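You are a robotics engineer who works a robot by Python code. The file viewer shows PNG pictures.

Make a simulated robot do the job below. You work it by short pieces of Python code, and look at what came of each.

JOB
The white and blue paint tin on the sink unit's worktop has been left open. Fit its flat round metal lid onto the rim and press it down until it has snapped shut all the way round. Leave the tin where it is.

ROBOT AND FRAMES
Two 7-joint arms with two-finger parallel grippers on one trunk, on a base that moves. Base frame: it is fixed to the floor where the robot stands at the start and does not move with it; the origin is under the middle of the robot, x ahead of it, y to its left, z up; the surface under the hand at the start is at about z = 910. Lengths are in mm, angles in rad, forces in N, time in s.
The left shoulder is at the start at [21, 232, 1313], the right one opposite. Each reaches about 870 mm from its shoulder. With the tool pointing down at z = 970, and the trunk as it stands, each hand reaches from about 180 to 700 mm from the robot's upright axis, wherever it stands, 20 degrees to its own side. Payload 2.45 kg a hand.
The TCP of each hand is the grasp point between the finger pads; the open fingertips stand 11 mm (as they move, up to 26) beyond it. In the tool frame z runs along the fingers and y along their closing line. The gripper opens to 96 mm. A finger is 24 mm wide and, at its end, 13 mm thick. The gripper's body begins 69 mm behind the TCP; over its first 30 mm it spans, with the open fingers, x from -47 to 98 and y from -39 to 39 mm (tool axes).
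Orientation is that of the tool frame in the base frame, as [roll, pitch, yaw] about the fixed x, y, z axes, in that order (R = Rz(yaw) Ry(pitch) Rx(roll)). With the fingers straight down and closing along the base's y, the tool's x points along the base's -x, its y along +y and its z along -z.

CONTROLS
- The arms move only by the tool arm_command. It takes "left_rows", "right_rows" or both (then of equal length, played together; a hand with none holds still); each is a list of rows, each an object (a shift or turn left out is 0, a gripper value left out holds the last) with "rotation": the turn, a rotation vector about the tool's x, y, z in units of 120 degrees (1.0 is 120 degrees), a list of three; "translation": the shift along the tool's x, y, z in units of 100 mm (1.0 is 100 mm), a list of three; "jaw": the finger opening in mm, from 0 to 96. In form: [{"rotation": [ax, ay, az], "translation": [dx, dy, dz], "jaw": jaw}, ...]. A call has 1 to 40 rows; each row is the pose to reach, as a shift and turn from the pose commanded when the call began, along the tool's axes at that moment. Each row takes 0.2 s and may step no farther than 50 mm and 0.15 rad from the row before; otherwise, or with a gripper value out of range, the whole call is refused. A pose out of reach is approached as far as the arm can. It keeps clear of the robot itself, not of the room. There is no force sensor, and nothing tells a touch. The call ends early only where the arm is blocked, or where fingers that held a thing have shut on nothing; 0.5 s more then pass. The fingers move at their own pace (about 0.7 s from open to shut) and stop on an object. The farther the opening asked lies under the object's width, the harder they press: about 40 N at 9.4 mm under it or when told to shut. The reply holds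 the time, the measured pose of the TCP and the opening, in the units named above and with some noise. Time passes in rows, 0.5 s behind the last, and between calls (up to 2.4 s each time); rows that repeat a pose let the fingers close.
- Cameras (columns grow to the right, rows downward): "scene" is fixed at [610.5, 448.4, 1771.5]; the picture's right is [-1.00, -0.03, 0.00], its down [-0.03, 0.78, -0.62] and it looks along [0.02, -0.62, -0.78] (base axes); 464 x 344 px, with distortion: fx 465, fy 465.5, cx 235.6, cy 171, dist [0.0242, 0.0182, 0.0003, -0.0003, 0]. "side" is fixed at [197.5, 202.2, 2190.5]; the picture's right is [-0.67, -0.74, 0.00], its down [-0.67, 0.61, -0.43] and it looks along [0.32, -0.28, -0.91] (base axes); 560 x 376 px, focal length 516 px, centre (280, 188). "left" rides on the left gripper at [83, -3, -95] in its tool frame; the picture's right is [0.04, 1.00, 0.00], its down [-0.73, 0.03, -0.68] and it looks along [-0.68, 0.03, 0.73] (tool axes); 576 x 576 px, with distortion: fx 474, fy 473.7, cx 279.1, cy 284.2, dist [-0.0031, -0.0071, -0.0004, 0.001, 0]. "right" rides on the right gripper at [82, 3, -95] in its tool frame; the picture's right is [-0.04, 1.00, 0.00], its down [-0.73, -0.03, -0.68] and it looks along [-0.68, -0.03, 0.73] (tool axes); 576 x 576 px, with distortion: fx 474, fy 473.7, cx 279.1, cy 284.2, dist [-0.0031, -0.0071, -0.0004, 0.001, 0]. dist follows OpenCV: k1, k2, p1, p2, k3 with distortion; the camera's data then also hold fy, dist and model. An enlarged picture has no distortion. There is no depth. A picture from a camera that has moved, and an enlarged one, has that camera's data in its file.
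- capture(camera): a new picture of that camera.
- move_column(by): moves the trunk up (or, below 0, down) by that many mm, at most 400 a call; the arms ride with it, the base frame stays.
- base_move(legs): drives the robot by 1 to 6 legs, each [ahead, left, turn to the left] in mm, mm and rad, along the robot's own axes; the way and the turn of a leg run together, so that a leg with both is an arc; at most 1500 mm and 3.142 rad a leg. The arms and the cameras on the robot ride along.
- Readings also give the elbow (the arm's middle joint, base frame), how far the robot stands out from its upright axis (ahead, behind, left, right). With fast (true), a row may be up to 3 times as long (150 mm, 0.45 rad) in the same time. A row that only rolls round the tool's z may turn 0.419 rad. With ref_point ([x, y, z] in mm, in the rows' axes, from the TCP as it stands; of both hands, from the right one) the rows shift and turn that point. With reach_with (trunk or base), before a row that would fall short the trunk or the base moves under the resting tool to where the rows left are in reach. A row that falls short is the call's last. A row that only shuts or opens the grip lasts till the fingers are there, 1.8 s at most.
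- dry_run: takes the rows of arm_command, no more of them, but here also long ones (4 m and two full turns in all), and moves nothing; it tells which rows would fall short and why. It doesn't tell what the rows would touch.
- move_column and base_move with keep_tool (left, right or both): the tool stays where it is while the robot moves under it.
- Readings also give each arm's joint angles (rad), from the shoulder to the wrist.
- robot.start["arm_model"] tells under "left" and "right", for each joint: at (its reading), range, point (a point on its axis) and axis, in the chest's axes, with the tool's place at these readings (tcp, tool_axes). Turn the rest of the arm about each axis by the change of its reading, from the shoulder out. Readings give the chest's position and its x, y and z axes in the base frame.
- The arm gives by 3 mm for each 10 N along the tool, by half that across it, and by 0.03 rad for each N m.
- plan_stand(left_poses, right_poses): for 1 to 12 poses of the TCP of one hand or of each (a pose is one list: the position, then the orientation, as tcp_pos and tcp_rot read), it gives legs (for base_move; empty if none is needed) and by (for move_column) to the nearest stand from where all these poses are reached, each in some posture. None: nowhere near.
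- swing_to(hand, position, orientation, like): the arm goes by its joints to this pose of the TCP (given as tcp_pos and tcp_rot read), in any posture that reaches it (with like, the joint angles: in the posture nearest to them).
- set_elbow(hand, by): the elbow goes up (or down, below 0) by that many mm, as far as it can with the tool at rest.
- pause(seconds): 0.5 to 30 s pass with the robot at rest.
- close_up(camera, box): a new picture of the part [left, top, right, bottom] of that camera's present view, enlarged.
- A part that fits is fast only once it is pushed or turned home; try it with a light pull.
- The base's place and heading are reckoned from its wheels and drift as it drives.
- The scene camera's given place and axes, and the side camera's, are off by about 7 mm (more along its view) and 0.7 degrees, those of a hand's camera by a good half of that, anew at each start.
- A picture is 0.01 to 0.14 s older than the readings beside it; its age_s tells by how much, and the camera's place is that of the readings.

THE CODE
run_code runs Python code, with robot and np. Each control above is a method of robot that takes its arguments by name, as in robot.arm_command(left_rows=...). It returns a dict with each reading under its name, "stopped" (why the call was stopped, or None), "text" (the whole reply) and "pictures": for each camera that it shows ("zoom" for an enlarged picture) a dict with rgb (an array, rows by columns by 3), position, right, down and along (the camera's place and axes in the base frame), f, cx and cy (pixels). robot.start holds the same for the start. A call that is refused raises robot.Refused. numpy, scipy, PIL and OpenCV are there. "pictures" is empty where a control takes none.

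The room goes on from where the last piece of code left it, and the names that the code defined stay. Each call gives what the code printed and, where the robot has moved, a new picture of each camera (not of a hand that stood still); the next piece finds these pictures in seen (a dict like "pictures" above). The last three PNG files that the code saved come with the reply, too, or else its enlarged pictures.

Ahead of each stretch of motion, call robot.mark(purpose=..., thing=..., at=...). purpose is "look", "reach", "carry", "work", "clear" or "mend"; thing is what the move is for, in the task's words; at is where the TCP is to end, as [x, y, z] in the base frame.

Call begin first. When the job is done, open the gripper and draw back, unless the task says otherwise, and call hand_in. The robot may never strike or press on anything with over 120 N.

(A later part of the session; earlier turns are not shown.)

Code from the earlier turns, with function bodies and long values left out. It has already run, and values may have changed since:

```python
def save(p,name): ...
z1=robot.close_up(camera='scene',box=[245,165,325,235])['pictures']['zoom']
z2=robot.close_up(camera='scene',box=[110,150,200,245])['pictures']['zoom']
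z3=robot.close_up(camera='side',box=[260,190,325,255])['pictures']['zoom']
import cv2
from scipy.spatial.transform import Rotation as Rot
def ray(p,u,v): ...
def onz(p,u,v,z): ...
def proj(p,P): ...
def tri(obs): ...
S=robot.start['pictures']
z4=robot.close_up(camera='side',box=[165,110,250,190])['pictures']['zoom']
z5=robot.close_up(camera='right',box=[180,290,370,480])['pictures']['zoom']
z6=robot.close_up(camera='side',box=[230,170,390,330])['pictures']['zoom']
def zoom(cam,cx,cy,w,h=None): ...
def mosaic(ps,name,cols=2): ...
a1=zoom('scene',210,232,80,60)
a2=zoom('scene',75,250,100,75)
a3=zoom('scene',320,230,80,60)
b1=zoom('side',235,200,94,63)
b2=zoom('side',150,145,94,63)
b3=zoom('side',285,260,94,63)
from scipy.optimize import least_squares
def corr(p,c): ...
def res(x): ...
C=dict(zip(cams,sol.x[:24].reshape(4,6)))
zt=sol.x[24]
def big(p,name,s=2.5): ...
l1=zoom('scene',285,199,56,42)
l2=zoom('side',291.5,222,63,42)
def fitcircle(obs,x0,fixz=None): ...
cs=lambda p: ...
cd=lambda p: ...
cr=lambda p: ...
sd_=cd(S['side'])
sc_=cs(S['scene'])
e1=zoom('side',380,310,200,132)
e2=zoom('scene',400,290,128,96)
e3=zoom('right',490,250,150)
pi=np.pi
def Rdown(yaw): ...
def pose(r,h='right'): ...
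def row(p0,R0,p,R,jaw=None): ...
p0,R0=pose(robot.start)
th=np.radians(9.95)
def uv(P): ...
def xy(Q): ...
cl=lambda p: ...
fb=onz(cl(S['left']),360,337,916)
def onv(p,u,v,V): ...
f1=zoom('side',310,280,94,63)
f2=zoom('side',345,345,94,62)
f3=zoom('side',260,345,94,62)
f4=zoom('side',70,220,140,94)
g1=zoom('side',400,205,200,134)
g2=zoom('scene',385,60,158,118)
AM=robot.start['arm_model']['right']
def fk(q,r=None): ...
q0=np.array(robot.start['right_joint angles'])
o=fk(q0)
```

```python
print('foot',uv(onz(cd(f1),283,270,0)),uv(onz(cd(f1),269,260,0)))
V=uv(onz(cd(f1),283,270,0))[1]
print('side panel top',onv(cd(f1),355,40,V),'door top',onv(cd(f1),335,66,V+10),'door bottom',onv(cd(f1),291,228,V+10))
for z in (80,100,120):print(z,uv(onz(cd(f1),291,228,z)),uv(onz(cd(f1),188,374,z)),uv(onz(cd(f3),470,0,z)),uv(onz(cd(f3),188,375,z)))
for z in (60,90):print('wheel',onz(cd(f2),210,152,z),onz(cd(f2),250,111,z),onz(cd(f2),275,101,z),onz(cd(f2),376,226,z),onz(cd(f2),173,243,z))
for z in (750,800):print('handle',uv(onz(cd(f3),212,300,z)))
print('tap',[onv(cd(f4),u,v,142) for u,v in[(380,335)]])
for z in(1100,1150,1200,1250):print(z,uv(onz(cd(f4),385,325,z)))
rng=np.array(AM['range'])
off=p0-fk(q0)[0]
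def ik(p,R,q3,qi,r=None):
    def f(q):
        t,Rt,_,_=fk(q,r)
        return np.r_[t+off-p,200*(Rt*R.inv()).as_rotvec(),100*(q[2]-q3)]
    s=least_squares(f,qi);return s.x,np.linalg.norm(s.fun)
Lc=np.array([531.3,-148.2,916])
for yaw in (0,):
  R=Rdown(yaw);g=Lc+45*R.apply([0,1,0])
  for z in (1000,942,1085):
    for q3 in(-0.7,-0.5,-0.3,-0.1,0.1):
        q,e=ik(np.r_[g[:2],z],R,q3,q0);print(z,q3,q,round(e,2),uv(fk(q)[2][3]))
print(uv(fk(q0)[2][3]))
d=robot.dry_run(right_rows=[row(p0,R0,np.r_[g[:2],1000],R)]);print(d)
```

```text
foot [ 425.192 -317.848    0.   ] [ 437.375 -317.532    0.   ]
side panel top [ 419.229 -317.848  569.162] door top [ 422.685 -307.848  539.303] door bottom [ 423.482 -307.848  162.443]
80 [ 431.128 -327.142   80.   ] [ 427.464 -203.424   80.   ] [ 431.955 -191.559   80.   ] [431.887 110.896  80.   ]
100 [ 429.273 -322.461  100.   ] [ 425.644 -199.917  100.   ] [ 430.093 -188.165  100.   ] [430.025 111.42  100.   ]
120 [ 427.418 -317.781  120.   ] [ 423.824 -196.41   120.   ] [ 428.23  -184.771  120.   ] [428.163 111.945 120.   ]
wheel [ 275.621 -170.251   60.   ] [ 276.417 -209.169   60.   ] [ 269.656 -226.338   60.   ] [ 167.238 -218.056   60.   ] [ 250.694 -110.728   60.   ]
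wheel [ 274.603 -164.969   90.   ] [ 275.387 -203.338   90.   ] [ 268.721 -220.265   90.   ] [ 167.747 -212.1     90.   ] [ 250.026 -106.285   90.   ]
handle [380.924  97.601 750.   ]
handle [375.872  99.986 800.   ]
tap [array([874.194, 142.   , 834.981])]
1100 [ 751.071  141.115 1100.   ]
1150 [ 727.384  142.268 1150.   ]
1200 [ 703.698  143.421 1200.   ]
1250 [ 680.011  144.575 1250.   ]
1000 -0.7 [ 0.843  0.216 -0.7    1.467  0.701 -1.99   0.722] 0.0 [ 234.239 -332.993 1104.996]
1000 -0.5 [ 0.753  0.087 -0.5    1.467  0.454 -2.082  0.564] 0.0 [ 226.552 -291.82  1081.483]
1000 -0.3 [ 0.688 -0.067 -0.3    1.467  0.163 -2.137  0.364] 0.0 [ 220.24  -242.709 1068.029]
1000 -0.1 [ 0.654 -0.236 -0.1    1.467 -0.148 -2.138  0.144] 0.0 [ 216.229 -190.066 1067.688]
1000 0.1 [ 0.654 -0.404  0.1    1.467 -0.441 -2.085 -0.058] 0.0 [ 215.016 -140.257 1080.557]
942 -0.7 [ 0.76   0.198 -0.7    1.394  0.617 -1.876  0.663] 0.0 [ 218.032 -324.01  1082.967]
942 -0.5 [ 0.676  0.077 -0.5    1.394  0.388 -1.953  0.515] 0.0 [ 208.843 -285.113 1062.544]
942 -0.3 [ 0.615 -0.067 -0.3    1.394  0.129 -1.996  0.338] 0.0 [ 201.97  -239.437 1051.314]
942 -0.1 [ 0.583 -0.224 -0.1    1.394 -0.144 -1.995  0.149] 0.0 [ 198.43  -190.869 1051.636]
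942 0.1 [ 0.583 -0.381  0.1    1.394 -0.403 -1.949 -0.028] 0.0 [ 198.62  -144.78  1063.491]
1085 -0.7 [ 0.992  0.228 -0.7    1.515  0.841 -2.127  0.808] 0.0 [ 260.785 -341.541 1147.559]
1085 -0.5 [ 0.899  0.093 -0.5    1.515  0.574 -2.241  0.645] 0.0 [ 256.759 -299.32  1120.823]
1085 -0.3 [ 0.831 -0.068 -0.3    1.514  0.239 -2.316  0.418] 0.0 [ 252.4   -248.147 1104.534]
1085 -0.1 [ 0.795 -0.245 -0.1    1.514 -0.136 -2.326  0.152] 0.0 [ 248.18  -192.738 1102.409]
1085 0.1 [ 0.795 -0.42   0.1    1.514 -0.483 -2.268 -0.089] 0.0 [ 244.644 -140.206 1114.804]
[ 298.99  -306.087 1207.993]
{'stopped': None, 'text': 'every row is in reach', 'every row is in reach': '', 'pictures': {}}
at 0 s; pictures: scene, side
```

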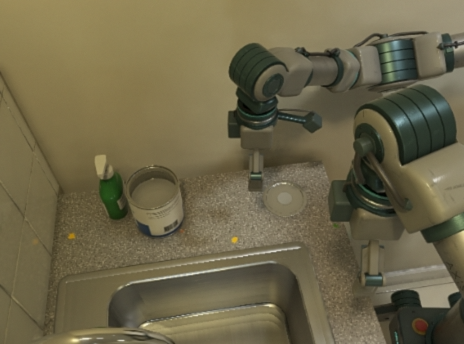

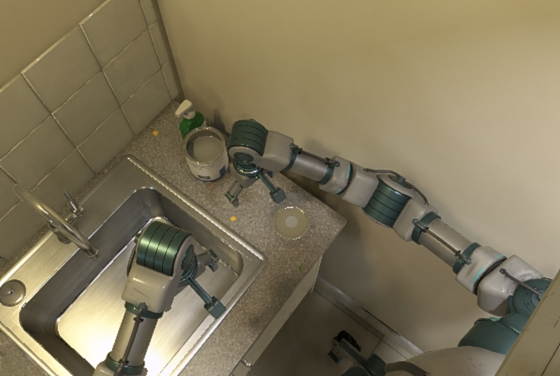

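```python
yawg=-pi/4
Rg=Rdown(yawg);g=Lc+45*Rg.apply([0,1,0])
for z in (1005,942):
    for q3 in(-0.45,-0.35,-0.25,-0.15):
        q,e=ik(np.r_[g[:2],z],Rg,q3,q0);print(z,q3,q,round(e,2),uv(fk(q)[2][3]))
qpre,e=ik(np.r_[g[:2],1005],Rg,-0.3,q0)
for s in np.linspace(0,1,6):
    o=fk(q0+s*(qpre-q0));print(round(s,1),o[0]+off,uv(o[2][3]),uv(o[3][3]))
print(g,Rg.as_euler('xyz'))
```

```text
1005 -0.45 [ 0.819  0.063 -0.45   1.326  0.41  -2.04   1.258] 0.0 [ 242.933 -287.768 1099.113]
1005 -0.35 [ 0.791 -0.004 -0.35   1.326  0.277 -2.067  1.175] 0.0 [ 240.996 -266.89  1092.549]
1005 -0.25 [ 0.769 -0.075 -0.25   1.326  0.137 -2.083  1.085] 0.0 [ 239.466 -244.964 1088.519]
1005 -0.15 [ 0.754 -0.148 -0.15   1.326 -0.005 -2.088  0.993] 0.0 [ 238.399 -222.507 1087.221]
942 -0.45 [ 0.744  0.051 -0.45   1.243  0.353 -1.899  1.216] 0.0 [ 226.949 -280.767 1079.383]
942 -0.35 [ 0.718 -0.011 -0.35   1.243  0.233 -1.92   1.142] 0.0 [ 224.642 -261.619 1073.914]
942 -0.25 [ 0.698 -0.076 -0.25   1.243  0.109 -1.933  1.065] 0.0 [ 222.95  -241.625 1070.667]
942 -0.15 [ 0.684 -0.143 -0.15   1.243 -0.017 -1.936  0.986] 0.0 [ 221.931 -221.22  1069.782]
0.0 [ 599.3  -85.4 1115.5] [ 298.99  -306.087 1207.993] [ 0.043 -0.759  0.65 ]
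0.2 [ 595.496  -84.052 1095.083] [ 291.496 -296.572 1182.651] [ 0.071 -0.821  0.566]
0.4 [ 590.551  -86.364 1074.261] [ 281.804 -286.81  1158.004] [ 0.09  -0.876  0.475]
0.6 [ 583.97   -92.522 1052.546] [ 269.97  -276.8   1134.251] [ 0.096 -0.921  0.378]
0.8 [ 575.094 -102.57  1029.54 ] [ 256.064 -266.539 1111.586] [ 0.089 -0.956  0.279]
1.0 [ 563.12 -116.38 1005.  ] [ 240.176 -256.027 1090.202] [ 0.068 -0.981  0.18 ]
[ 563.12 -116.38  916.  ] [3.142 0.    2.356]
at 0 s; pictures: none, as the robot has not moved
```

```python
qpre,e=ik(np.r_[g[:2],968],Rg,-0.33,q0);print(qpre,uv(fk(qpre)[2][3]))
robot.mark(purpose='reach',thing='flat round metal lid',at=[float(g[0]),float(g[1]),942])
r=robot.swing_to(hand='right',position=[float(g[0]),float(g[1]),968],orientation=[float(a) for a in Rg.as_euler('xyz')],like=[float(a) for a in qpre])
print(r['text']);print(uv(r['right_elbow']))
cmd_p=np.r_[g[:2],968.];cmd_R=Rg
```

```text
[ 0.74  -0.021 -0.33   1.283  0.224 -1.987  1.139] [ 230.428 -259.76  1079.738]
time: 1.5
left_tcp_pos: [477.6, 166.4, 1262.0]
left_tcp_rot: [-3.14, -0.003, -3.141]
left_finger_gap: 96.1
left_joint angles: [1.67, 0.635, -1.237, 1.696, 1.703, -1.944, 1.1]
left_elbow: [308.9, 409.8, 1350.4]
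right_tcp_pos: [563.4, -115.5, 966.0]
right_tcp_rot: [-3.14, -0.003, 2.36]
right_finger_gap: 96.0
right_joint angles: [0.74, -0.033, -0.314, 1.269, 0.206, -1.976, 1.122]
right_elbow: [273.5, -211.6, 1079.1]
trunk travel left (down, up): [-480.0, 87.0]
robot x, y, heading: [-2.0, -1.5, -0.001]
stands out: [618.0, 311.0, 491.0, 289.0]
chest position: [6.0, 0.8, 1313.2]
chest axes: [[1.0, 0.0, -0.0079], [0.0, 1.0, -0.0011], [0.0079, 0.0011, 1.0]]
[ 232.824 -255.675 1079.1  ]
at 1 s; pictures: scene, right, side
```

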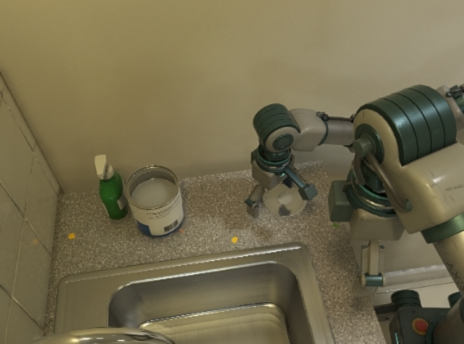

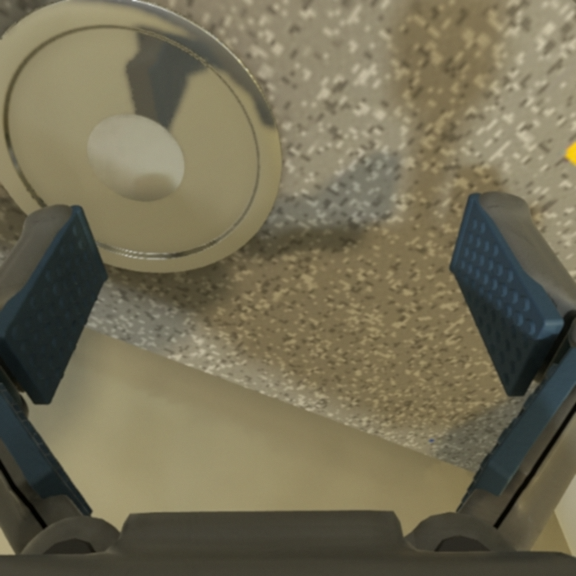

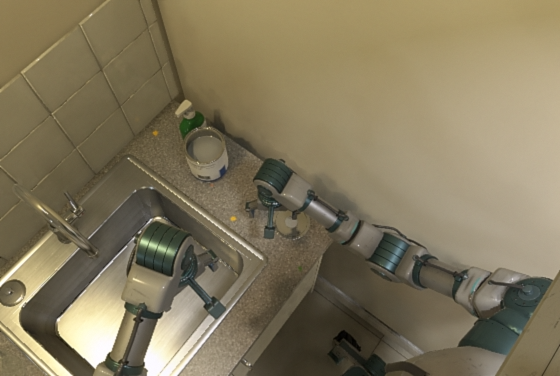

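```python
r1=r
cap=robot.capture(camera='right');print(cap['text'])
H1=cap['pictures']['right'];print({a:b for a,b in H1.items() if a!='rgb'})
h1=zoom('right',150,150,300);big(h1,'h1.png',2)
h2=zoom('right',80,250,130);h3=zoom('right',490,235,130);h4=zoom('right',516,150,120);h5=zoom('right',430,440,120)
mosaic([h2,h3,h4,h5],'m1.png')
s1=zoom('scene',275,200,78,58);s2=zoom('side',272,218,94,63)
mosaic([cv2.resize(s1['rgb'],None,fx=2,fy=2,interpolation=cv2.INTER_CUBIC),cv2.resize(s2['rgb'],None,fx=2,fy=2,interpolation=cv2.INTER_CUBIC)],'m2.png',1)
```

```text
taken
{'position': array([ 509.4,  -54.8, 1063.2]), 'right': array([ 0.735,  0.678, -0.001]), 'down': array([ 0.501, -0.541,  0.675]), 'along': array([ 0.457, -0.497, -0.738]), 'f': 474.0, 'cx': 279.1, 'cy': 284.2, 'fy': 473.7, 'dist': array([-0.003, -0.007, -0.   ,  0.001,  0.   ]), 'model': 'radial', 'age_s': 0.038}
at 1 s; pictures: h1.png, m1.png, m2.png
```

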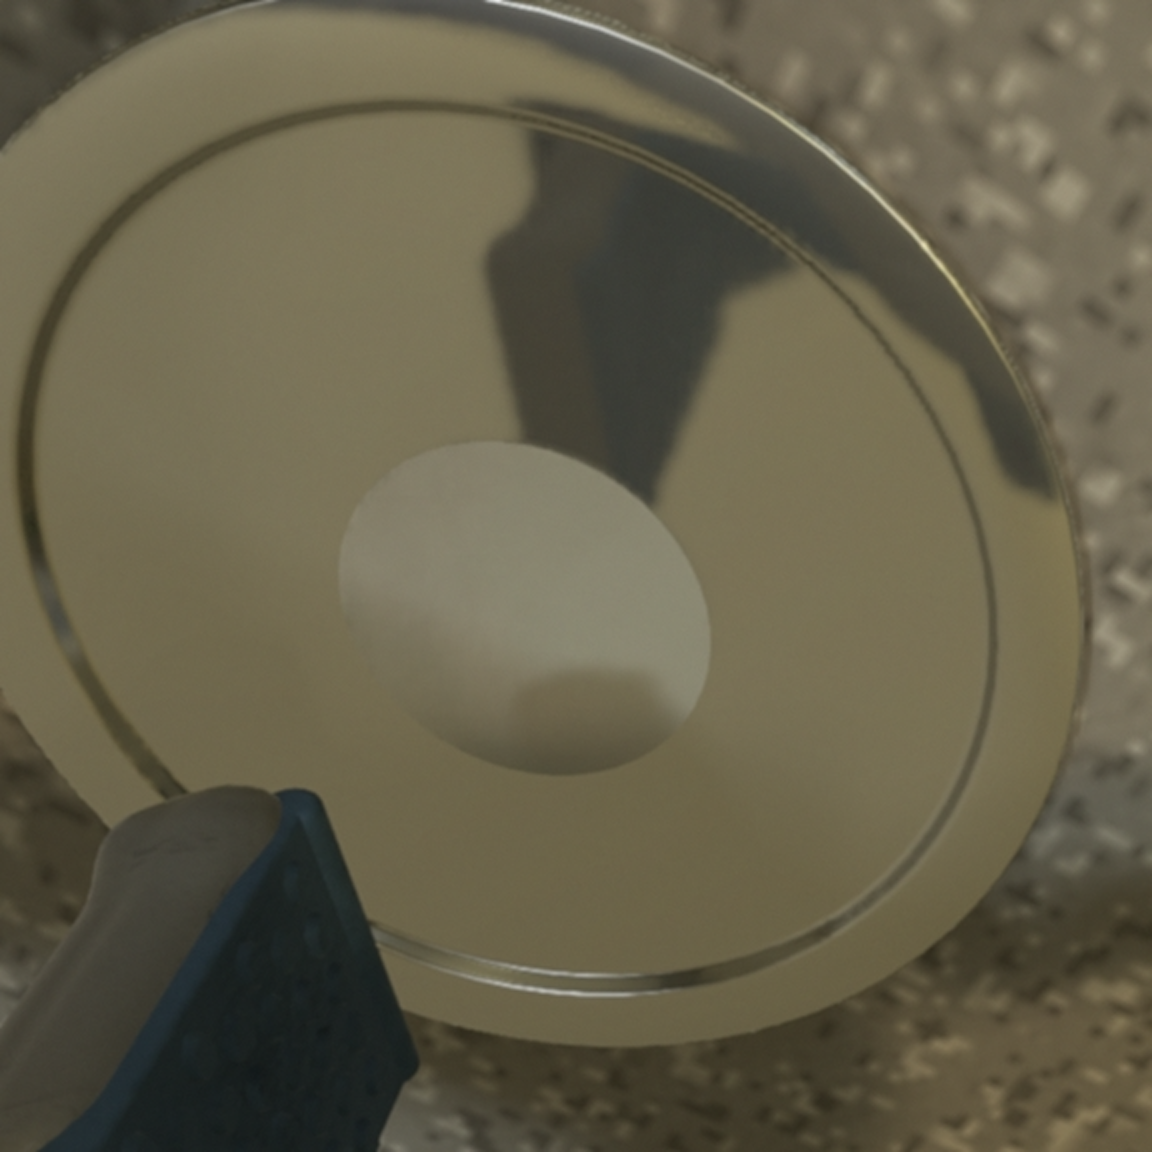

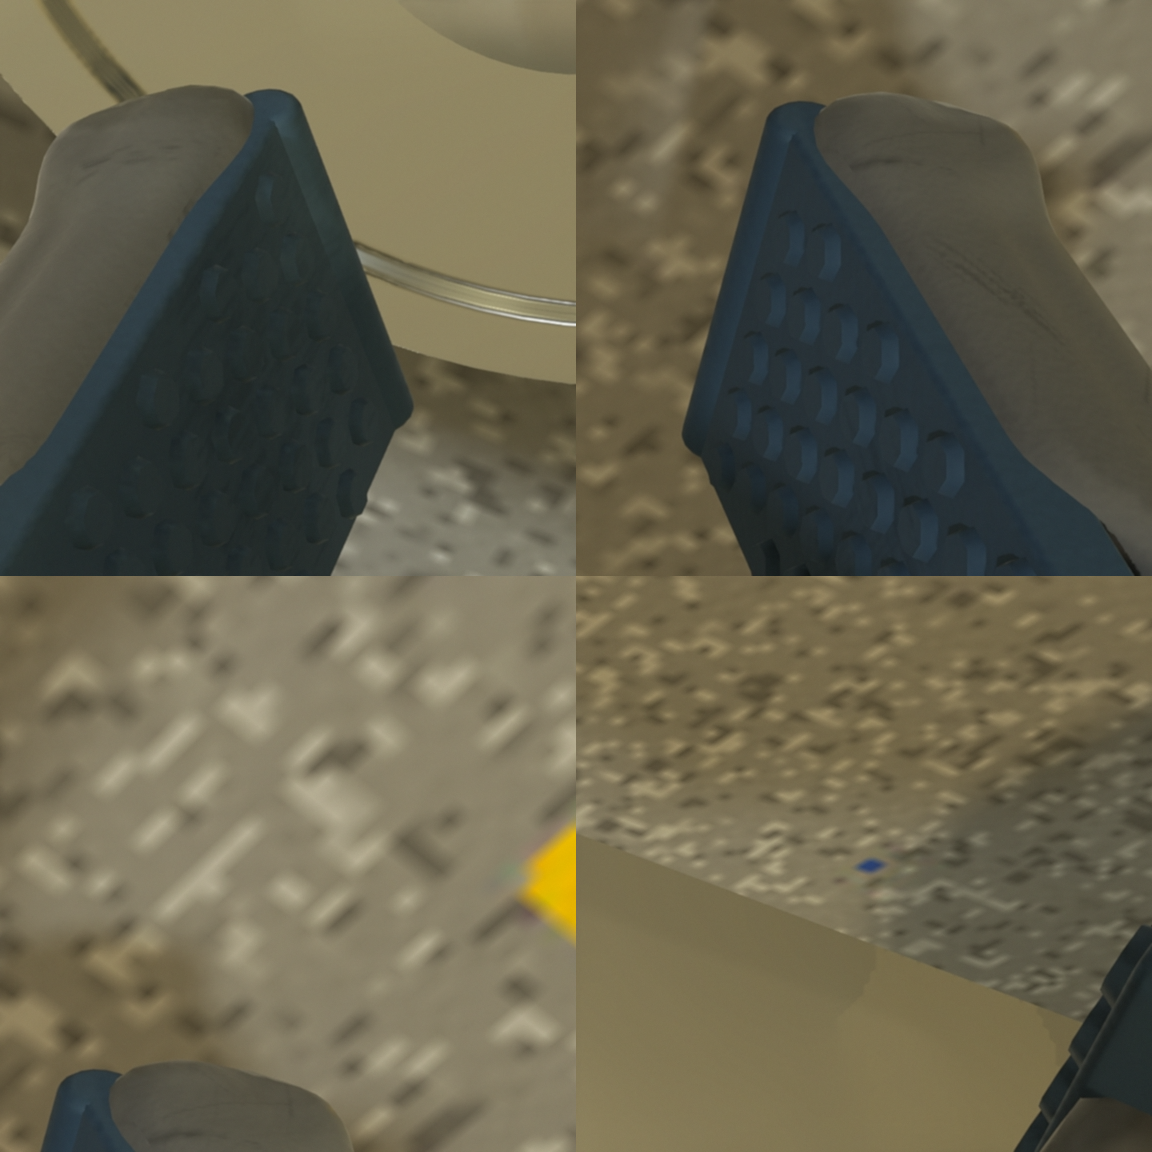

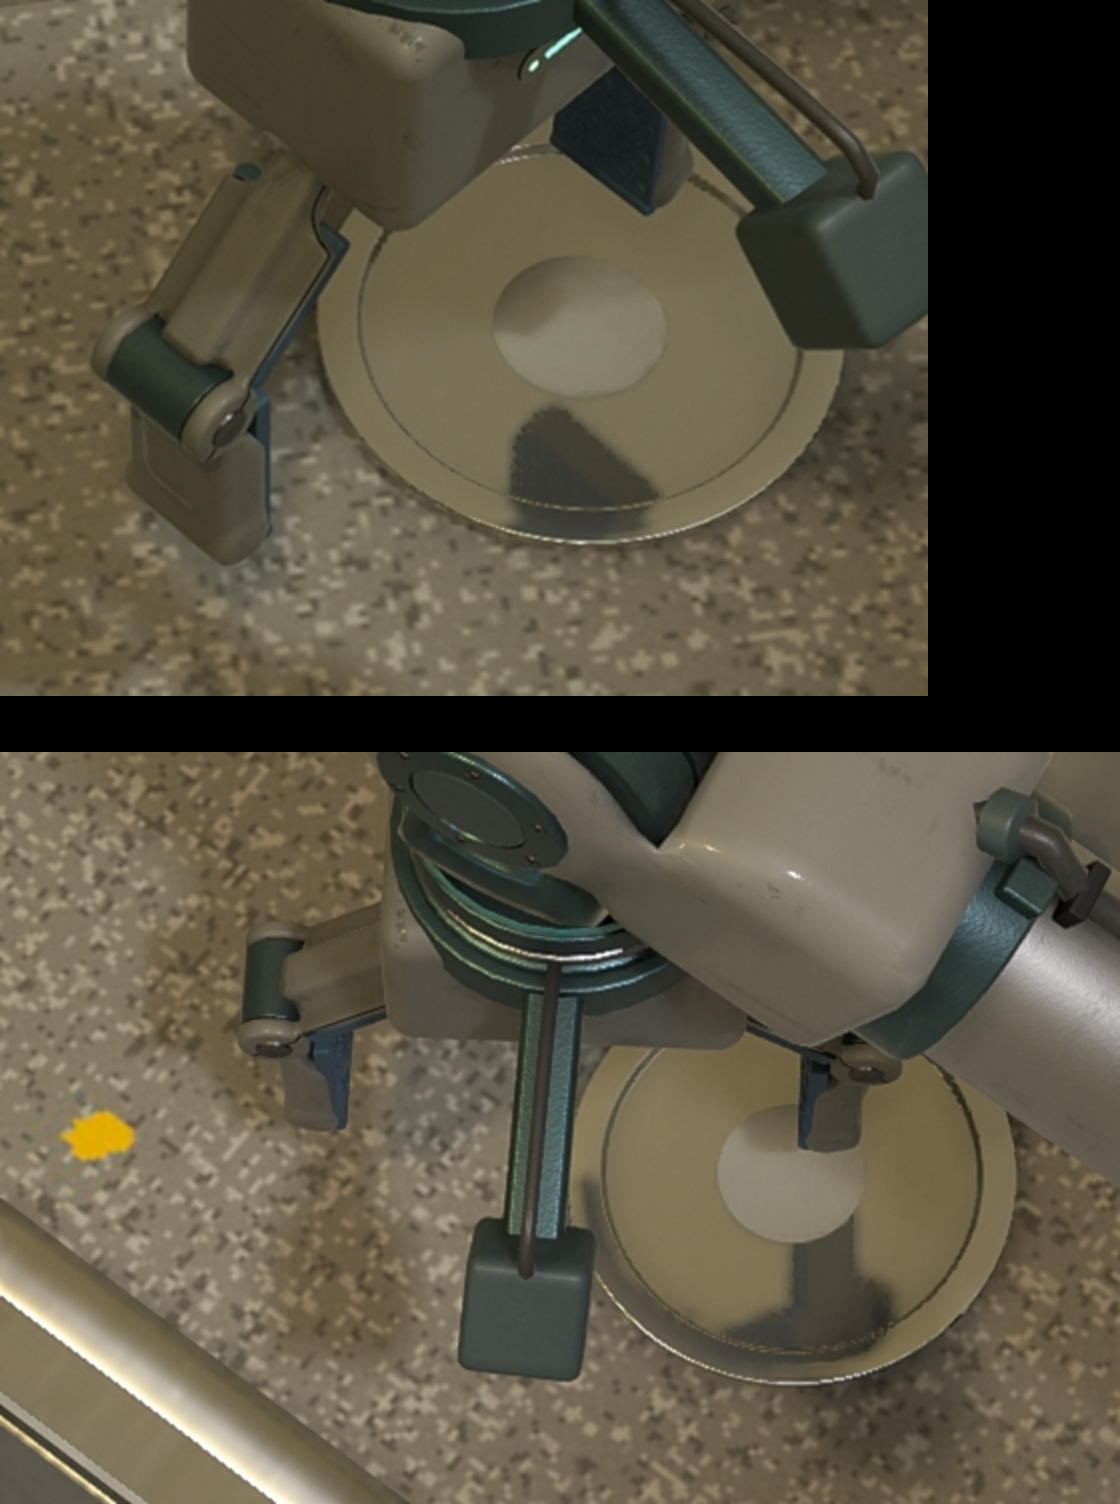

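```python
def gray(p): return cv2.cvtColor(np.asarray(p['rgb']).astype(np.uint8),cv2.COLOR_RGB2GRAY).astype(np.float32)
def patch(p,G,c,z,half,res=0.4):
    n=int(half/res);t=np.arange(-n,n+1)*res
    X,Y=np.meshgrid(c[0]+t,c[1]+t)
    P=np.stack([X.ravel(),Y.ravel(),np.full(X.size,z)],1)
    if ((P[0]-p['position'])@p['along'])<=0:return None
    cc=proj(p,P[[0,2*n,-1,-2*n-1]])
    if cc.min()<0 or cc[:,0].max()>G.shape[1]-1 or cc[:,1].max()>G.shape[0]-1:return None
    u=proj(p,P).astype(np.float32)
    I=cv2.remap(G,u[:,0].reshape(X.shape),u[:,1].reshape(X.shape),cv2.INTER_CUBIC)
    return cv2.GaussianBlur(I,(0,0),1.0)-cv2.GaussianBlur(I,(0,0),8)
def match(pa,ca,pb,cb,centres,z,half=9,srch=10,thr=0.72):
    Ga,Gb=gray(pa),gray(pb);A=ca(pa);B=cb(pb);out=[]
    for c in centres:
        ta=patch(A,Ga,c,z,half)
        if ta is None:continue
        tb=patch(B,Gb,c,z,half+srch)
        if tb is None:continue
        m=cv2.matchTemplate(tb,ta,cv2.TM_CCOEFF_NORMED);_,mx,_,(i,j)=cv2.minMaxLoc(m)
        if mx<thr or min(i,j)<1 or max(i,j)>m.shape[0]-2:continue
        m2=m.copy();m2[max(0,j-6):j+7,max(0,i-6):i+7]=-1
        if m2.max()>mx-0.3:continue
        di=0.5*(m[j,i-1]-m[j,i+1])/(m[j,i-1]-2*mx+m[j,i+1]);dj=0.5*(m[j-1,i]-m[j+1,i])/(m[j-1,i]-2*mx+m[j+1,i])
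        k=(m.shape[0]-1)/2
        out.append((proj(A,[c[0],c[1],z])[0],proj(B,[c[0]+(i+di-k)*0.4,c[1]+(j+dj-k)*0.4,z])[0]))
    return out
# hand camera: mount correction in the camera's own axes
def hcorr(p,m,n=np.zeros(6)):
    Rc=np.array([p['right'],p['down'],p['along']]).T
    return corr(p,np.r_[Rc@m[:3]+n[:3],Rc@m[3:]+n[3:]])
Rc0=np.array([S['right'][k] for k in('right','down','along')])
Mh=np.r_[Rc0@C['right'][:3],Rc0@C['right'][3:]]
ch=lambda p:hcorr(p,Mh)
s3=zoom('scene',215,195,78,58);s4=zoom('side',240,175,94,63)
grid=[(x,y) for x in np.arange(420,1010,16) for y in np.arange(-250,30,16)]
pics={'scene':[a1,a2,a3,z1,s3],'side':[b1,b2,b3,z3,s4],'h0':[S['right']],'h1':[H1]}
cf={'scene':cs,'side':cd,'h0':ch,'h1':ch}
MT=[]
ks=list(pics)
for i,ka in enumerate(ks):
    for kb in ks[i+1:]:
        n=0
        for pa in pics[ka]:
            for pb in pics[kb]:
                m=match(pa,cf[ka],pb,cf[kb],grid,zt)
                if m: MT.append((ka,pa,np.array([a for a,b in m]),kb,pb,np.array([b for a,b in m])));n+=len(m)
        print(ka,kb,n)
print([ (p['position'],p['along']) for p in (H1,h1,h2,h3)])
```

```text
scene side 323
scene h0 167
scene h1 81
side h0 159
side h1 69
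h0 h1 79
[(array([ 509.4,  -54.8, 1063.2]), array([ 0.457, -0.497, -0.738])), (array([ 509.4,  -54.8, 1063.2]), array([ 0.457, -0.497, -0.738])), (array([ 509.4,  -54.8, 1063.2]), array([ 0.457, -0.497, -0.738])), (array([ 509.4,  -54.8, 1063.2]), array([ 0.457, -0.497, -0.738]))]
at 1 s; pictures: 052_zoom.png, 053_zoom.png
```

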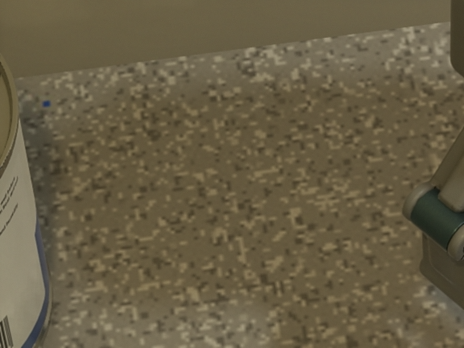

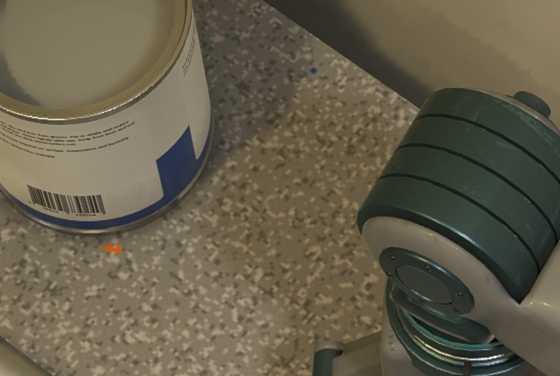

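```python
def rays(p,U):
    U=np.asarray(U,float).reshape(-1,2)
    if 'dist' in p:
        K=np.array([[p['f'],0,p['cx']],[0,p.get('fy',p['f']),p['cy']],[0,0,1]])
        n=cv2.undistortPoints(U[:,None,:],K,np.array(p['dist']))[:,0]
    else: n=(U-[p['cx'],p['cy']])/p['f']
    return n[:,:1]*np.array(p['right'])+n[:,1:]*np.array(p['down'])+np.array(p['along'])
def onzs(p,U,z):
    d=rays(p,U);o=np.array(p['position']);return o+d*((z-o[2])/d[:,2:])
TP={'h0':pose(robot.start),'h1':pose(r1)}
tipobs=[('h1',h2,(1,-1),(275,115),3),('h1',h2,(-1,-1),(391,408),3),('h1',h3,(1,1),(219,127),3),('h1',h3,(-1,1),(128,435),3),
('scene',s1,(-1,-1),(278,69),1.5),('scene',s1,(1,-1),(324.5,104),1.2),('scene',s1,(1,1),(134,263.5),1.5),('side',s2,(1,1),(171,186),1.2),('side',s2,(1,-1),(402,196),1.2)]
pinobs=[('side',s2,(1,1),(136,148),1),('side',s2,(1,-1),(435,160),1),('scene',s1,(1,1),(114,213.5),1)]
def mk(x):
    return {'scene':lambda p:corr(p,x[0:6]),'side':lambda p:corr(p,x[6:12]),'h0':lambda p:hcorr(p,x[12:18],x[18:24]),'h1':lambda p:hcorr(p,x[12:18],x[24:30])}
def res2(x):
    F=mk(x);z=x[30];r=[]
    for ka,pa,Ua,kb,pb,Ub in MT:
        r.append((onzs(F[ka](pa),Ua,z)-onzs(F[kb](pb),Ub,z))[:,:2].ravel()/0.6)
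    p,R=TP['h1']
    for obs,G in((tipobs,x[31:34]),(pinobs,x[34:37])):
        for k,pic,s,U,sg in obs:
            r.append((proj(F[k](pic),p+R.apply(G*[s[0],s[1],1]))[0]-U)/sg)
    r+= [x[0:3]/6,x[3:6]/0.009,x[6:9]/6,x[9:12]/0.009,x[12:15]/3,x[15:18]/0.005,x[18:21]/0.5,x[21:24]/0.0015,x[24:27]/0.3,x[27:30]/0.001,(x[31:34]-[10.8,48.7,9.5])/[1,0.7,0.8],(x[34:37]-[14,60,-25])/20]
    return np.concatenate(r)
x0=np.r_[C['scene'],C['side'],Mh,np.zeros(12),zt,10.8,48.7,9.5,14,60,-25]
so=least_squares(res2,x0,x_scale='jac',loss='soft_l1',f_scale=2);X2=so.x
sd=np.sqrt(np.diag(np.linalg.inv(so.jac.T@so.jac)))
np.set_printoptions(suppress=True,precision=4)
for a,b in((0,6),(6,12),(12,18),(18,24),(24,30),(30,31),(31,34),(34,37)):print(X2[a:b],'+-',sd[a:b])
print('rms',np.std(so.fun[:-60])*0.6,so.fun[-60:-36])
F=mk(X2);zt=X2[30];cs=F['scene'];cd=F['side'];Mh=X2[12:18]
hp=F['h1'](h1)
outer=np.array([(0,150),(120,50),(720,75),(940,250),(1088,600),(1025,840),(850,992),(620,1047),(420,1018),(0,692),(100,822)])/2-0.25
inner=np.array([(17,450),(400,100),(997,630),(620,997),(385,950),(165,795),(110,215)])/2-0.25
floor=np.array([(35,450),(620,972),(372,920),(188,790),(60,590),(800,935)])/2-0.25
lab=np.array([(339,575),(490,441),(711,635),(565,775)])/2-0.25
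O=[(hp,outer),(cs(l1),np.array([(92,320),(827,350),(445,38),(475,637)])/2-.25),(cd(l2),np.array([(226,370),(894,375),(555,60),(560,688)])/2-.25)]
print('outer',fitcircle(O,[531,-148,920,49]))
I=[(hp,inner),(cs(l1),np.array([(150,322),(772,350),(445,76),(470,591)])/2-.25),(cd(l2),np.array([(275,370),(845,375),(555,102),(560,640)])/2-.25)]
print('inner',fitcircle(I,[531,-148,920,42]))
Lb=[(hp,lab),(cs(l1),np.array([(338,330),(579,338),(455,235),(463,433)])/2-.25),(cd(l2),np.array([(449,372),(668,372),(559,269),(559,476)])/2-.25)]
print('label',fitcircle(Lb,[531,-148,916,16]))
```

```text
[ 2.8532  3.1629 -3.7661  0.0012 -0.0145 -0.0107] +- [1.6087 1.9374 2.8249 0.0011 0.0013 0.0017]
[ 4.553  -1.8125 -8.9888  0.0054  0.015  -0.006 ] +- [2.5686 2.2857 4.1536 0.0016 0.0018 0.0017]
[-0.1815 -0.317   8.32    0.0002  0.0013 -0.006 ] +- [0.3527 0.6456 0.8776 0.0012 0.0017 0.0015]
[-0.0822  0.4413  0.5791  0.0004  0.0001 -0.0014] +- [0.3227 0.3865 0.4857 0.0011 0.0011 0.001 ]
[-0.0634 -0.1514 -0.2347 -0.0002  0.0002  0.0008] +- [0.272  0.2815 0.3136 0.0009 0.0009 0.001 ]
[907.6201] +- [0.9907]
[11.212  49.083   9.0347] +- [0.116  0.246  0.8257]
[ 12.5888  61.5287 -36.6515] +- [0.574  0.3994 1.3583]
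rms 0.0667037787398725 [-0.2261 -0.1664 -0.6795  0.293  -1.3568 -0.2657  0.2601 -0.251  -0.0415
 -0.5942 -0.6359 -0.5599 -0.0416  0.1393 -0.9233  0.4185 -1.2822 -0.0865
 -1.1595  0.2024 -1.5104  0.3226 -0.4549 -0.2622]
outer (array([ 529.7753, -149.3029,  911.128 ,   49.4391]), np.float64(0.263288253628208))
inner (array([ 529.8952, -149.6964,  910.7686,   42.1271]), np.float64(0.24240267526811732))
label (array([ 529.8397, -149.4566,  909.6383,   16.2415]), np.float64(0.0665675355480373))
at 1 s; pictures: none, as the robot has not moved
```

```python
k1=zoom('right',165,245,80);k2=zoom('right',262,150,80);k3=zoom('right',215,55,80);k4=zoom('right',40,50,80)
mosaic([k1,k2,k3,k4],'m1.png')
k5=zoom('scene',155,187,64,48);k6=zoom('side',205,145,66,44)
mosaic([cv2.resize(k5['rgb'],None,fx=2,fy=2,interpolation=cv2.INTER_CUBIC),cv2.resize(k6['rgb'],None,fx=2,fy=2,interpolation=cv2.INTER_CUBIC)],'m2.png',1)
big(z5,'z5.png',2)
```

```text
at 1 s; pictures: m1.png, m2.png, z5.png
```

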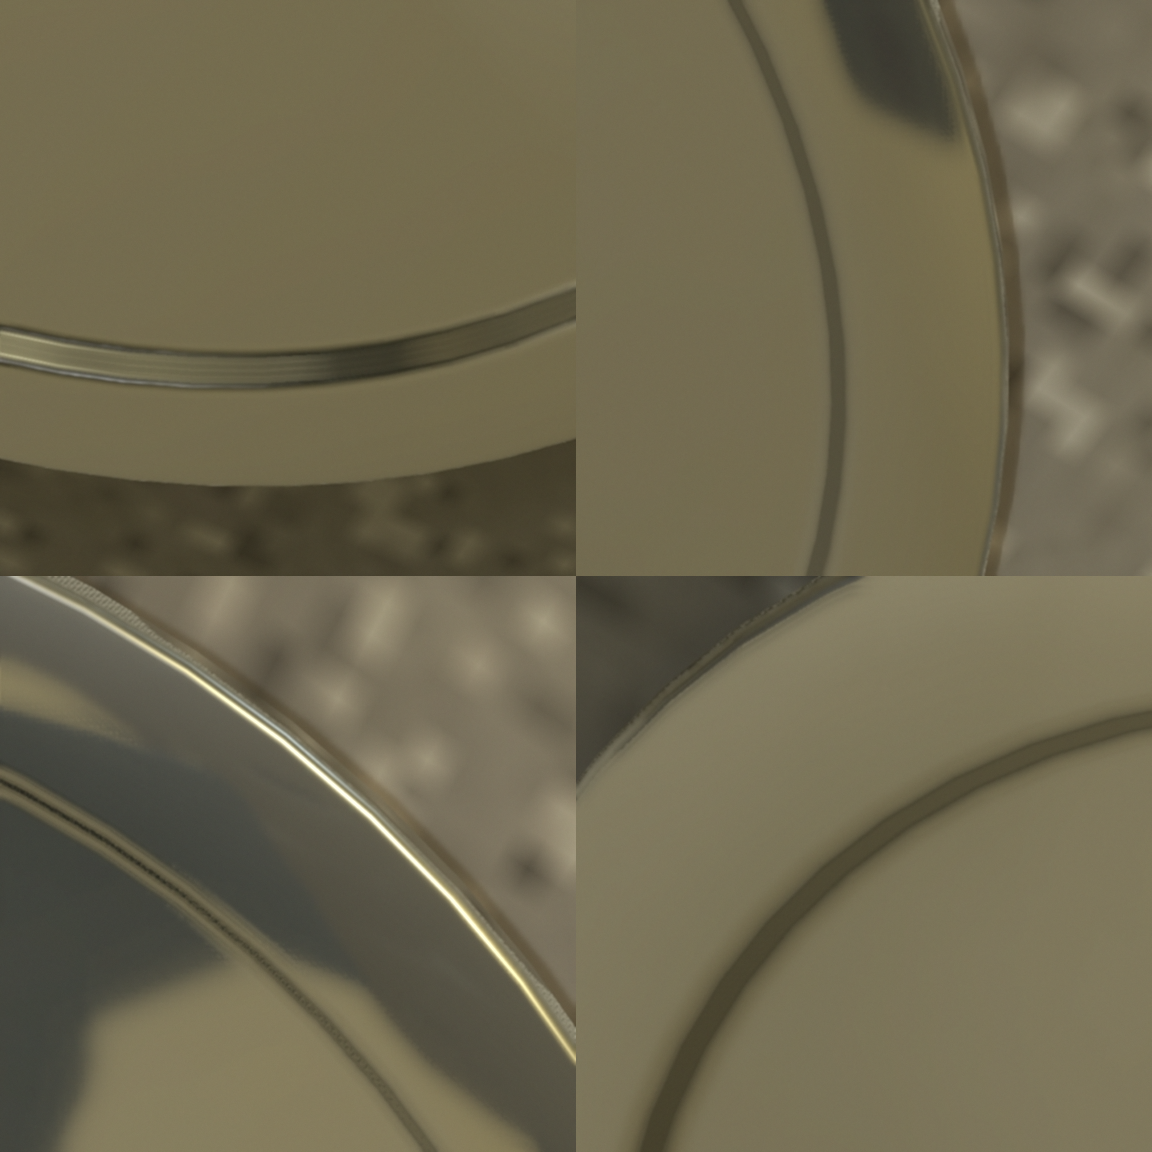

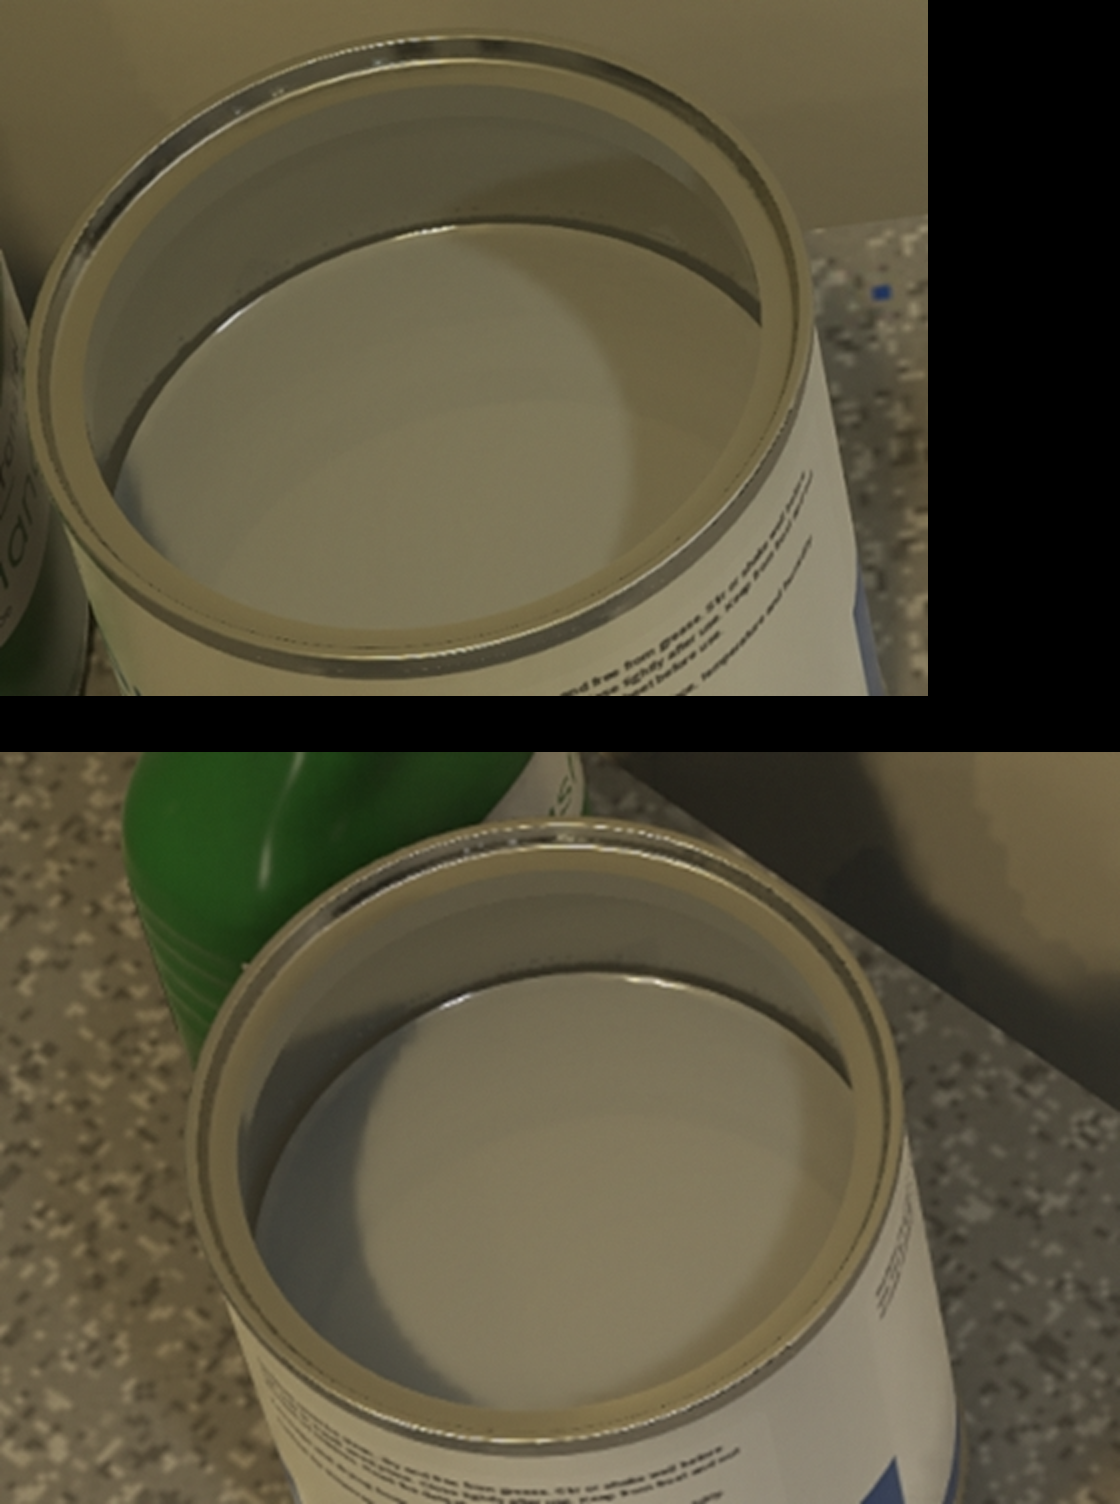

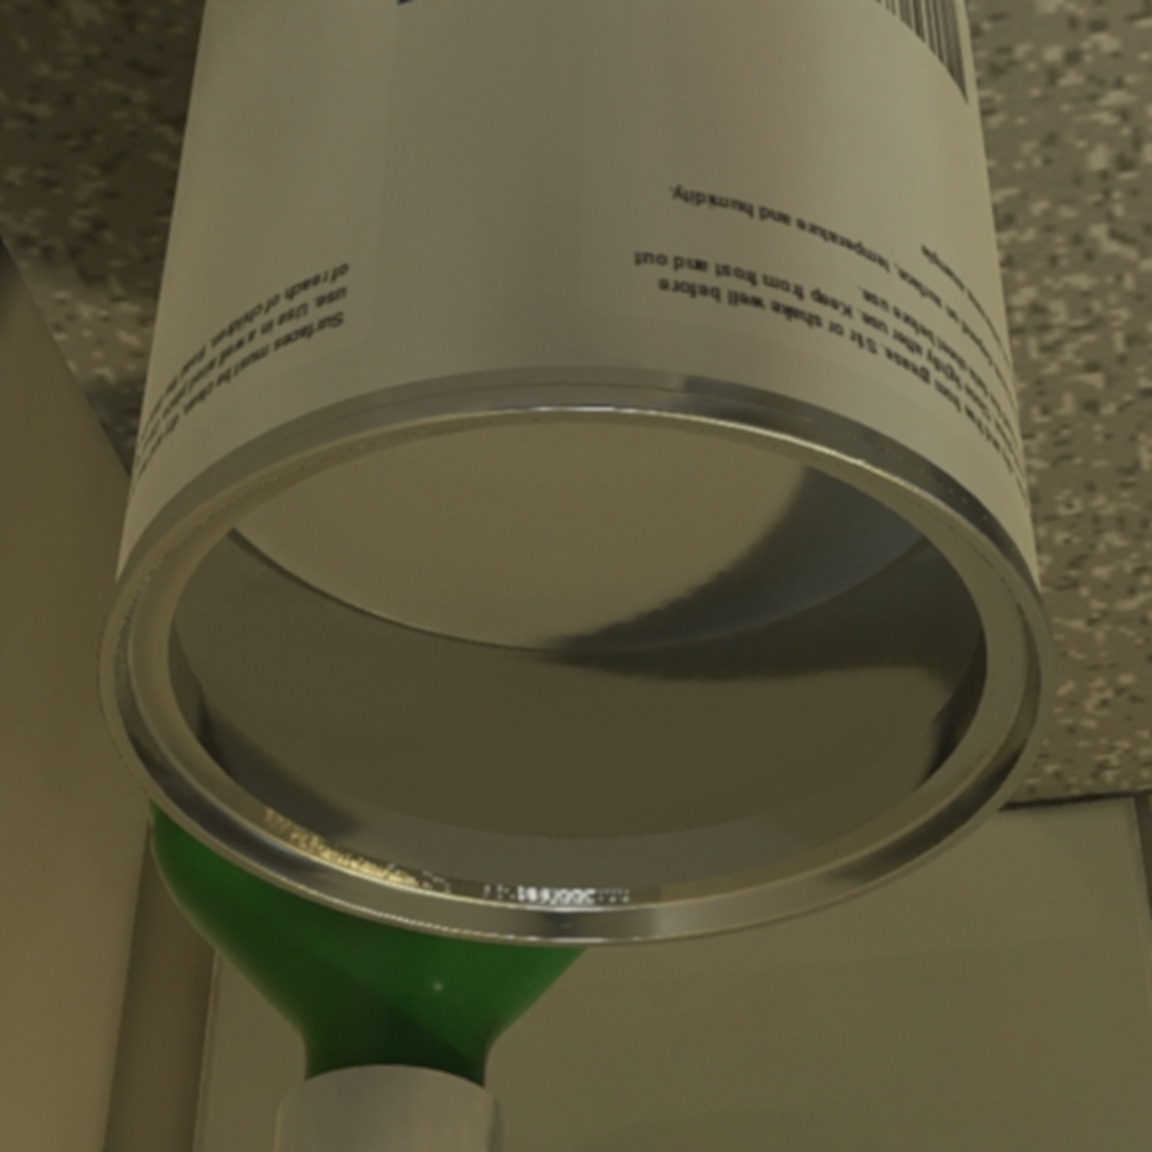

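```python
H=F['h1']
def fitconc(circs,c0,init):
    ns=list(circs)
    def r(x):
        out=[]
        for i,n in enumerate(ns):
            for p,U,w in circs[n]:
                out.append(w*(np.linalg.norm(onzs(p,U,x[3+2*i])[:,:2]-x[:2],axis=1)-x[2+2*i]))
        return np.concatenate(out)
    s=least_squares(r,np.r_[c0,np.ravel(init)]);sd=np.sqrt(np.diag(np.linalg.pinv(s.jac.T@s.jac)))*np.std(s.fun)
    print('centre',s.x[:2],'rms',np.std(s.fun))
    for i,n in enumerate(ns):print(n,'r,z',s.x[2+2*i:4+2*i],sd[2+2*i:4+2*i])
    return s.x
A2=lambda l:np.array(l,float)/2-.25
lidc={'label':[(p,U,1) for p,U in Lb],
'floor':[(H(k1),[(0,323),(230,351),(400,332),(575,287)],1),(H(k2),[(152,0),(254,400),(232,575)],1),(H(k3),[(0,219),(420,574)],1),(H(k4),[(88,574),(574,152),(274,286)],1),(cs(l1),A2([(445,98),(762,350)]),.5),(cd(l2),A2([(555,121),(283,370),(836,375)]),.5)],
'welltop':[(H(k1),[(0,360),(230,391),(400,372),(575,321)],1),(H(k2),[(166,0),(270,400),(251,575)],1),(H(k3),[(0,191),(437,574)],1),(H(k4),[(64,574),(574,135),(274,260)],1)]+[(p,U,.5) for p,U in I[1:]],
'outertop':[(H(k1),[(0,459),(260,486),(575,438)],1),(H(k2),[(430,370)],1),(H(k3),[(290,160),(455,316)],1),(hp,A2([(0,692),(100,822)]),1),(cs(l1),A2([(445,38),(827,350)]),.5),(cd(l2),A2([(555,60),(226,370),(894,375)]),.5)],
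'outerlow':[(H(k2),[(447,370)],1),(H(k3),[(300,149),(460,304)],1),(cs(l1),A2([(475,647)]),.5),(cd(l2),A2([(560,691)]),.5)]}
xl=fitconc(lidc,[530,-149],[(16,909.6),(41,909.6),(42,911),(49,911),(49,909)])
B2=lambda l:(np.array(l,float)-[0,752])/2-.25
H0=F['h0']
tinc={'mouth':[(cs(k5),A2([(83,390),(460,85),(762,320),(395,630)]),1),(cd(k6),B2([(237,1150),(555,870),(857,1130),(540,1412)]),1),(H0(z5),A2([(167,650),(988,655),(570,886)]),1)],
'mouthlow':[(cs(k5),A2([(465,115)]),1),(cd(k6),B2([(560,895)]),1),(H0(z5),A2([(570,838)]),1)],
'ringout':[(cs(k5),A2([(460,60),(50,385),(792,320)]),1),(cd(k6),B2([(555,847),(208,1150),(886,1125)]),1),(H0(z5),A2([(130,660),(1024,665),(570,908)]),1)],
'chimein':[(cs(k5),A2([(460,38),(38,380),(803,310),(385,646)]),1),(cd(k6),B2([(555,827),(197,1145),(897,1120),(540,1432)]),1),(H0(z5),A2([(115,675),(1040,680),(570,940)]),1)],
'chimeout':[(cs(k5),A2([(460,28),(26,380),(815,305),(385,659)]),1),(cd(k6),B2([(555,817),(186,1145),(908,1120),(540,1443)]),1),(H0(z5),A2([(98,675),(1057,680),(570,948),(570,406)]),1)]}
xt=fitconc(tinc,[805,-95],[(47,1020),(47,1012),(51,1020),(53,1024),(55,1024)])
print(zt,uv(np.r_[xl[:2],0]),uv(np.r_[xt[:2],0]))
print('edge',[uv(onz(cd(z6),u,v,zt)) for u,v in[(367,120),(310,200),(180,372)]],[uv(onz(cd(f1),u,v,zt)) for u,v in[(372,0),(72,375)]])
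```

```text
centre [ 529.8613 -149.4242] rms 0.18441241088656818
label r,z [ 16.2397 909.6799] [0.0542 0.2319]
floor r,z [ 41.0243 909.2382] [0.076  0.2343]
welltop r,z [ 42.0543 911.1831] [0.0716 0.2216]
outertop r,z [ 49.4408 911.08  ] [0.0992 0.228 ]
outerlow r,z [ 50.0606 910.6698] [0.1812 0.5866]
centre [803.3575 -95.2225] rms 0.2912154094828922
mouth r,z [  46.555  1020.6925] [0.0933 0.1598]
mouthlow r,z [  46.0363 1014.3357] [0.4079 0.3517]
ringout r,z [  50.7401 1021.2478] [0.1213 0.1871]
chimein r,z [  52.0857 1024.7902] [0.0935 0.1555]
chimeout r,z [  53.8569 1024.8688] [0.0855 0.1344]
907.6201465154973 [ 496.0728 -238.7307    0.    ] [ 774.8207 -232.6013    0.    ]
edge [array([ 381.7768, -330.6727,  907.6201]), array([ 378.0208, -216.0538,  907.6201]), array([376.6714,  14.2394, 907.6201])] [array([ 382.9631, -234.6991,  907.6201]), array([386.912 , -28.8847, 907.6201])]
at 1 s; pictures: none, as the robot has not moved
```

```python
Lc=np.r_[xl[:2],909.2];Tc=np.r_[xt[:2],1021.]
def show(r):
    print('t',r['time'],'stopped',r['stopped'],'tcp',r['right_tcp_pos'],r['right_tcp_rot'],'gap',r['right_finger_gap'],'q',r['right_joint angles'],'elbow uv',uv(r['right_elbow']).round(0),'chest',r['chest position'])
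def smooth(n): 
    s=np.arange(1,n+1)/n;return s*s*(3-2*s)
def go(dp,dR=None,n=3,jaw=None,jaw0=None,hold=0,**kw):
    """shift dp and turn dR (base axes) from the commanded pose"""
    global r,cmd_p,cmd_R
    dp=np.array(dp,float);w=np.zeros(3) if dR is None else dR.as_rotvec();rows=[]
    for s in list(smooth(n))+[1]*hold:
        j=None if jaw is None else (jaw if jaw0 is None else jaw0+s*(jaw-jaw0))
        rows.append(row(cmd_p,cmd_R,cmd_p+s*dp,Rot.from_rotvec(s*w)*cmd_R,j))
    r=robot.arm_command(right_rows=rows,**kw);cmd_p=cmd_p+dp;cmd_R=Rot.from_rotvec(w)*cmd_R
    show(r);print('   cmd',cmd_p,'err',np.array(r['right_tcp_pos'])-cmd_p,(pose(r)[1]*cmd_R.inv()).as_rotvec());return r
g=Lc+44.6*Rg.apply([0,1,0])
robot.mark(purpose='reach',thing='flat round metal lid',at=[float(g[0]),float(g[1]),935])
go(np.r_[g[:2],945]-np.array(r1['right_tcp_pos']),n=4,jaw=20)
r2=r
n1=zoom('right',279,205,190);big(n1,'n1.png',1.6)
n2=zoom('scene',275,203,64,48);n3=zoom('side',275,220,66,44)
mosaic([cv2.resize(n2['rgb'],None,fx=2,fy=2,interpolation=cv2.INTER_CUBIC),cv2.resize(n3['rgb'],None,fx=2,fy=2,interpolation=cv2.INTER_CUBIC)],'m2.png',1)
```

```text
t 3.4 stopped None tcp [561.2, -118.8, 947.5] [-3.139, 0.0, 2.358] gap 20.1 q [0.71, -0.024, -0.319, 1.26, 0.199, -1.934, 1.117] elbow uv [ 223. -258. 1071.] chest [5.8, 0.7, 1313.1]
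   cmd [ 561.1181 -118.7674  947.    ] err [ 0.0819 -0.0326  0.5   ] [-0.0018  0.0018  0.0018]
at 3 s; pictures: scene, right, side, n1.png, m2.png
```

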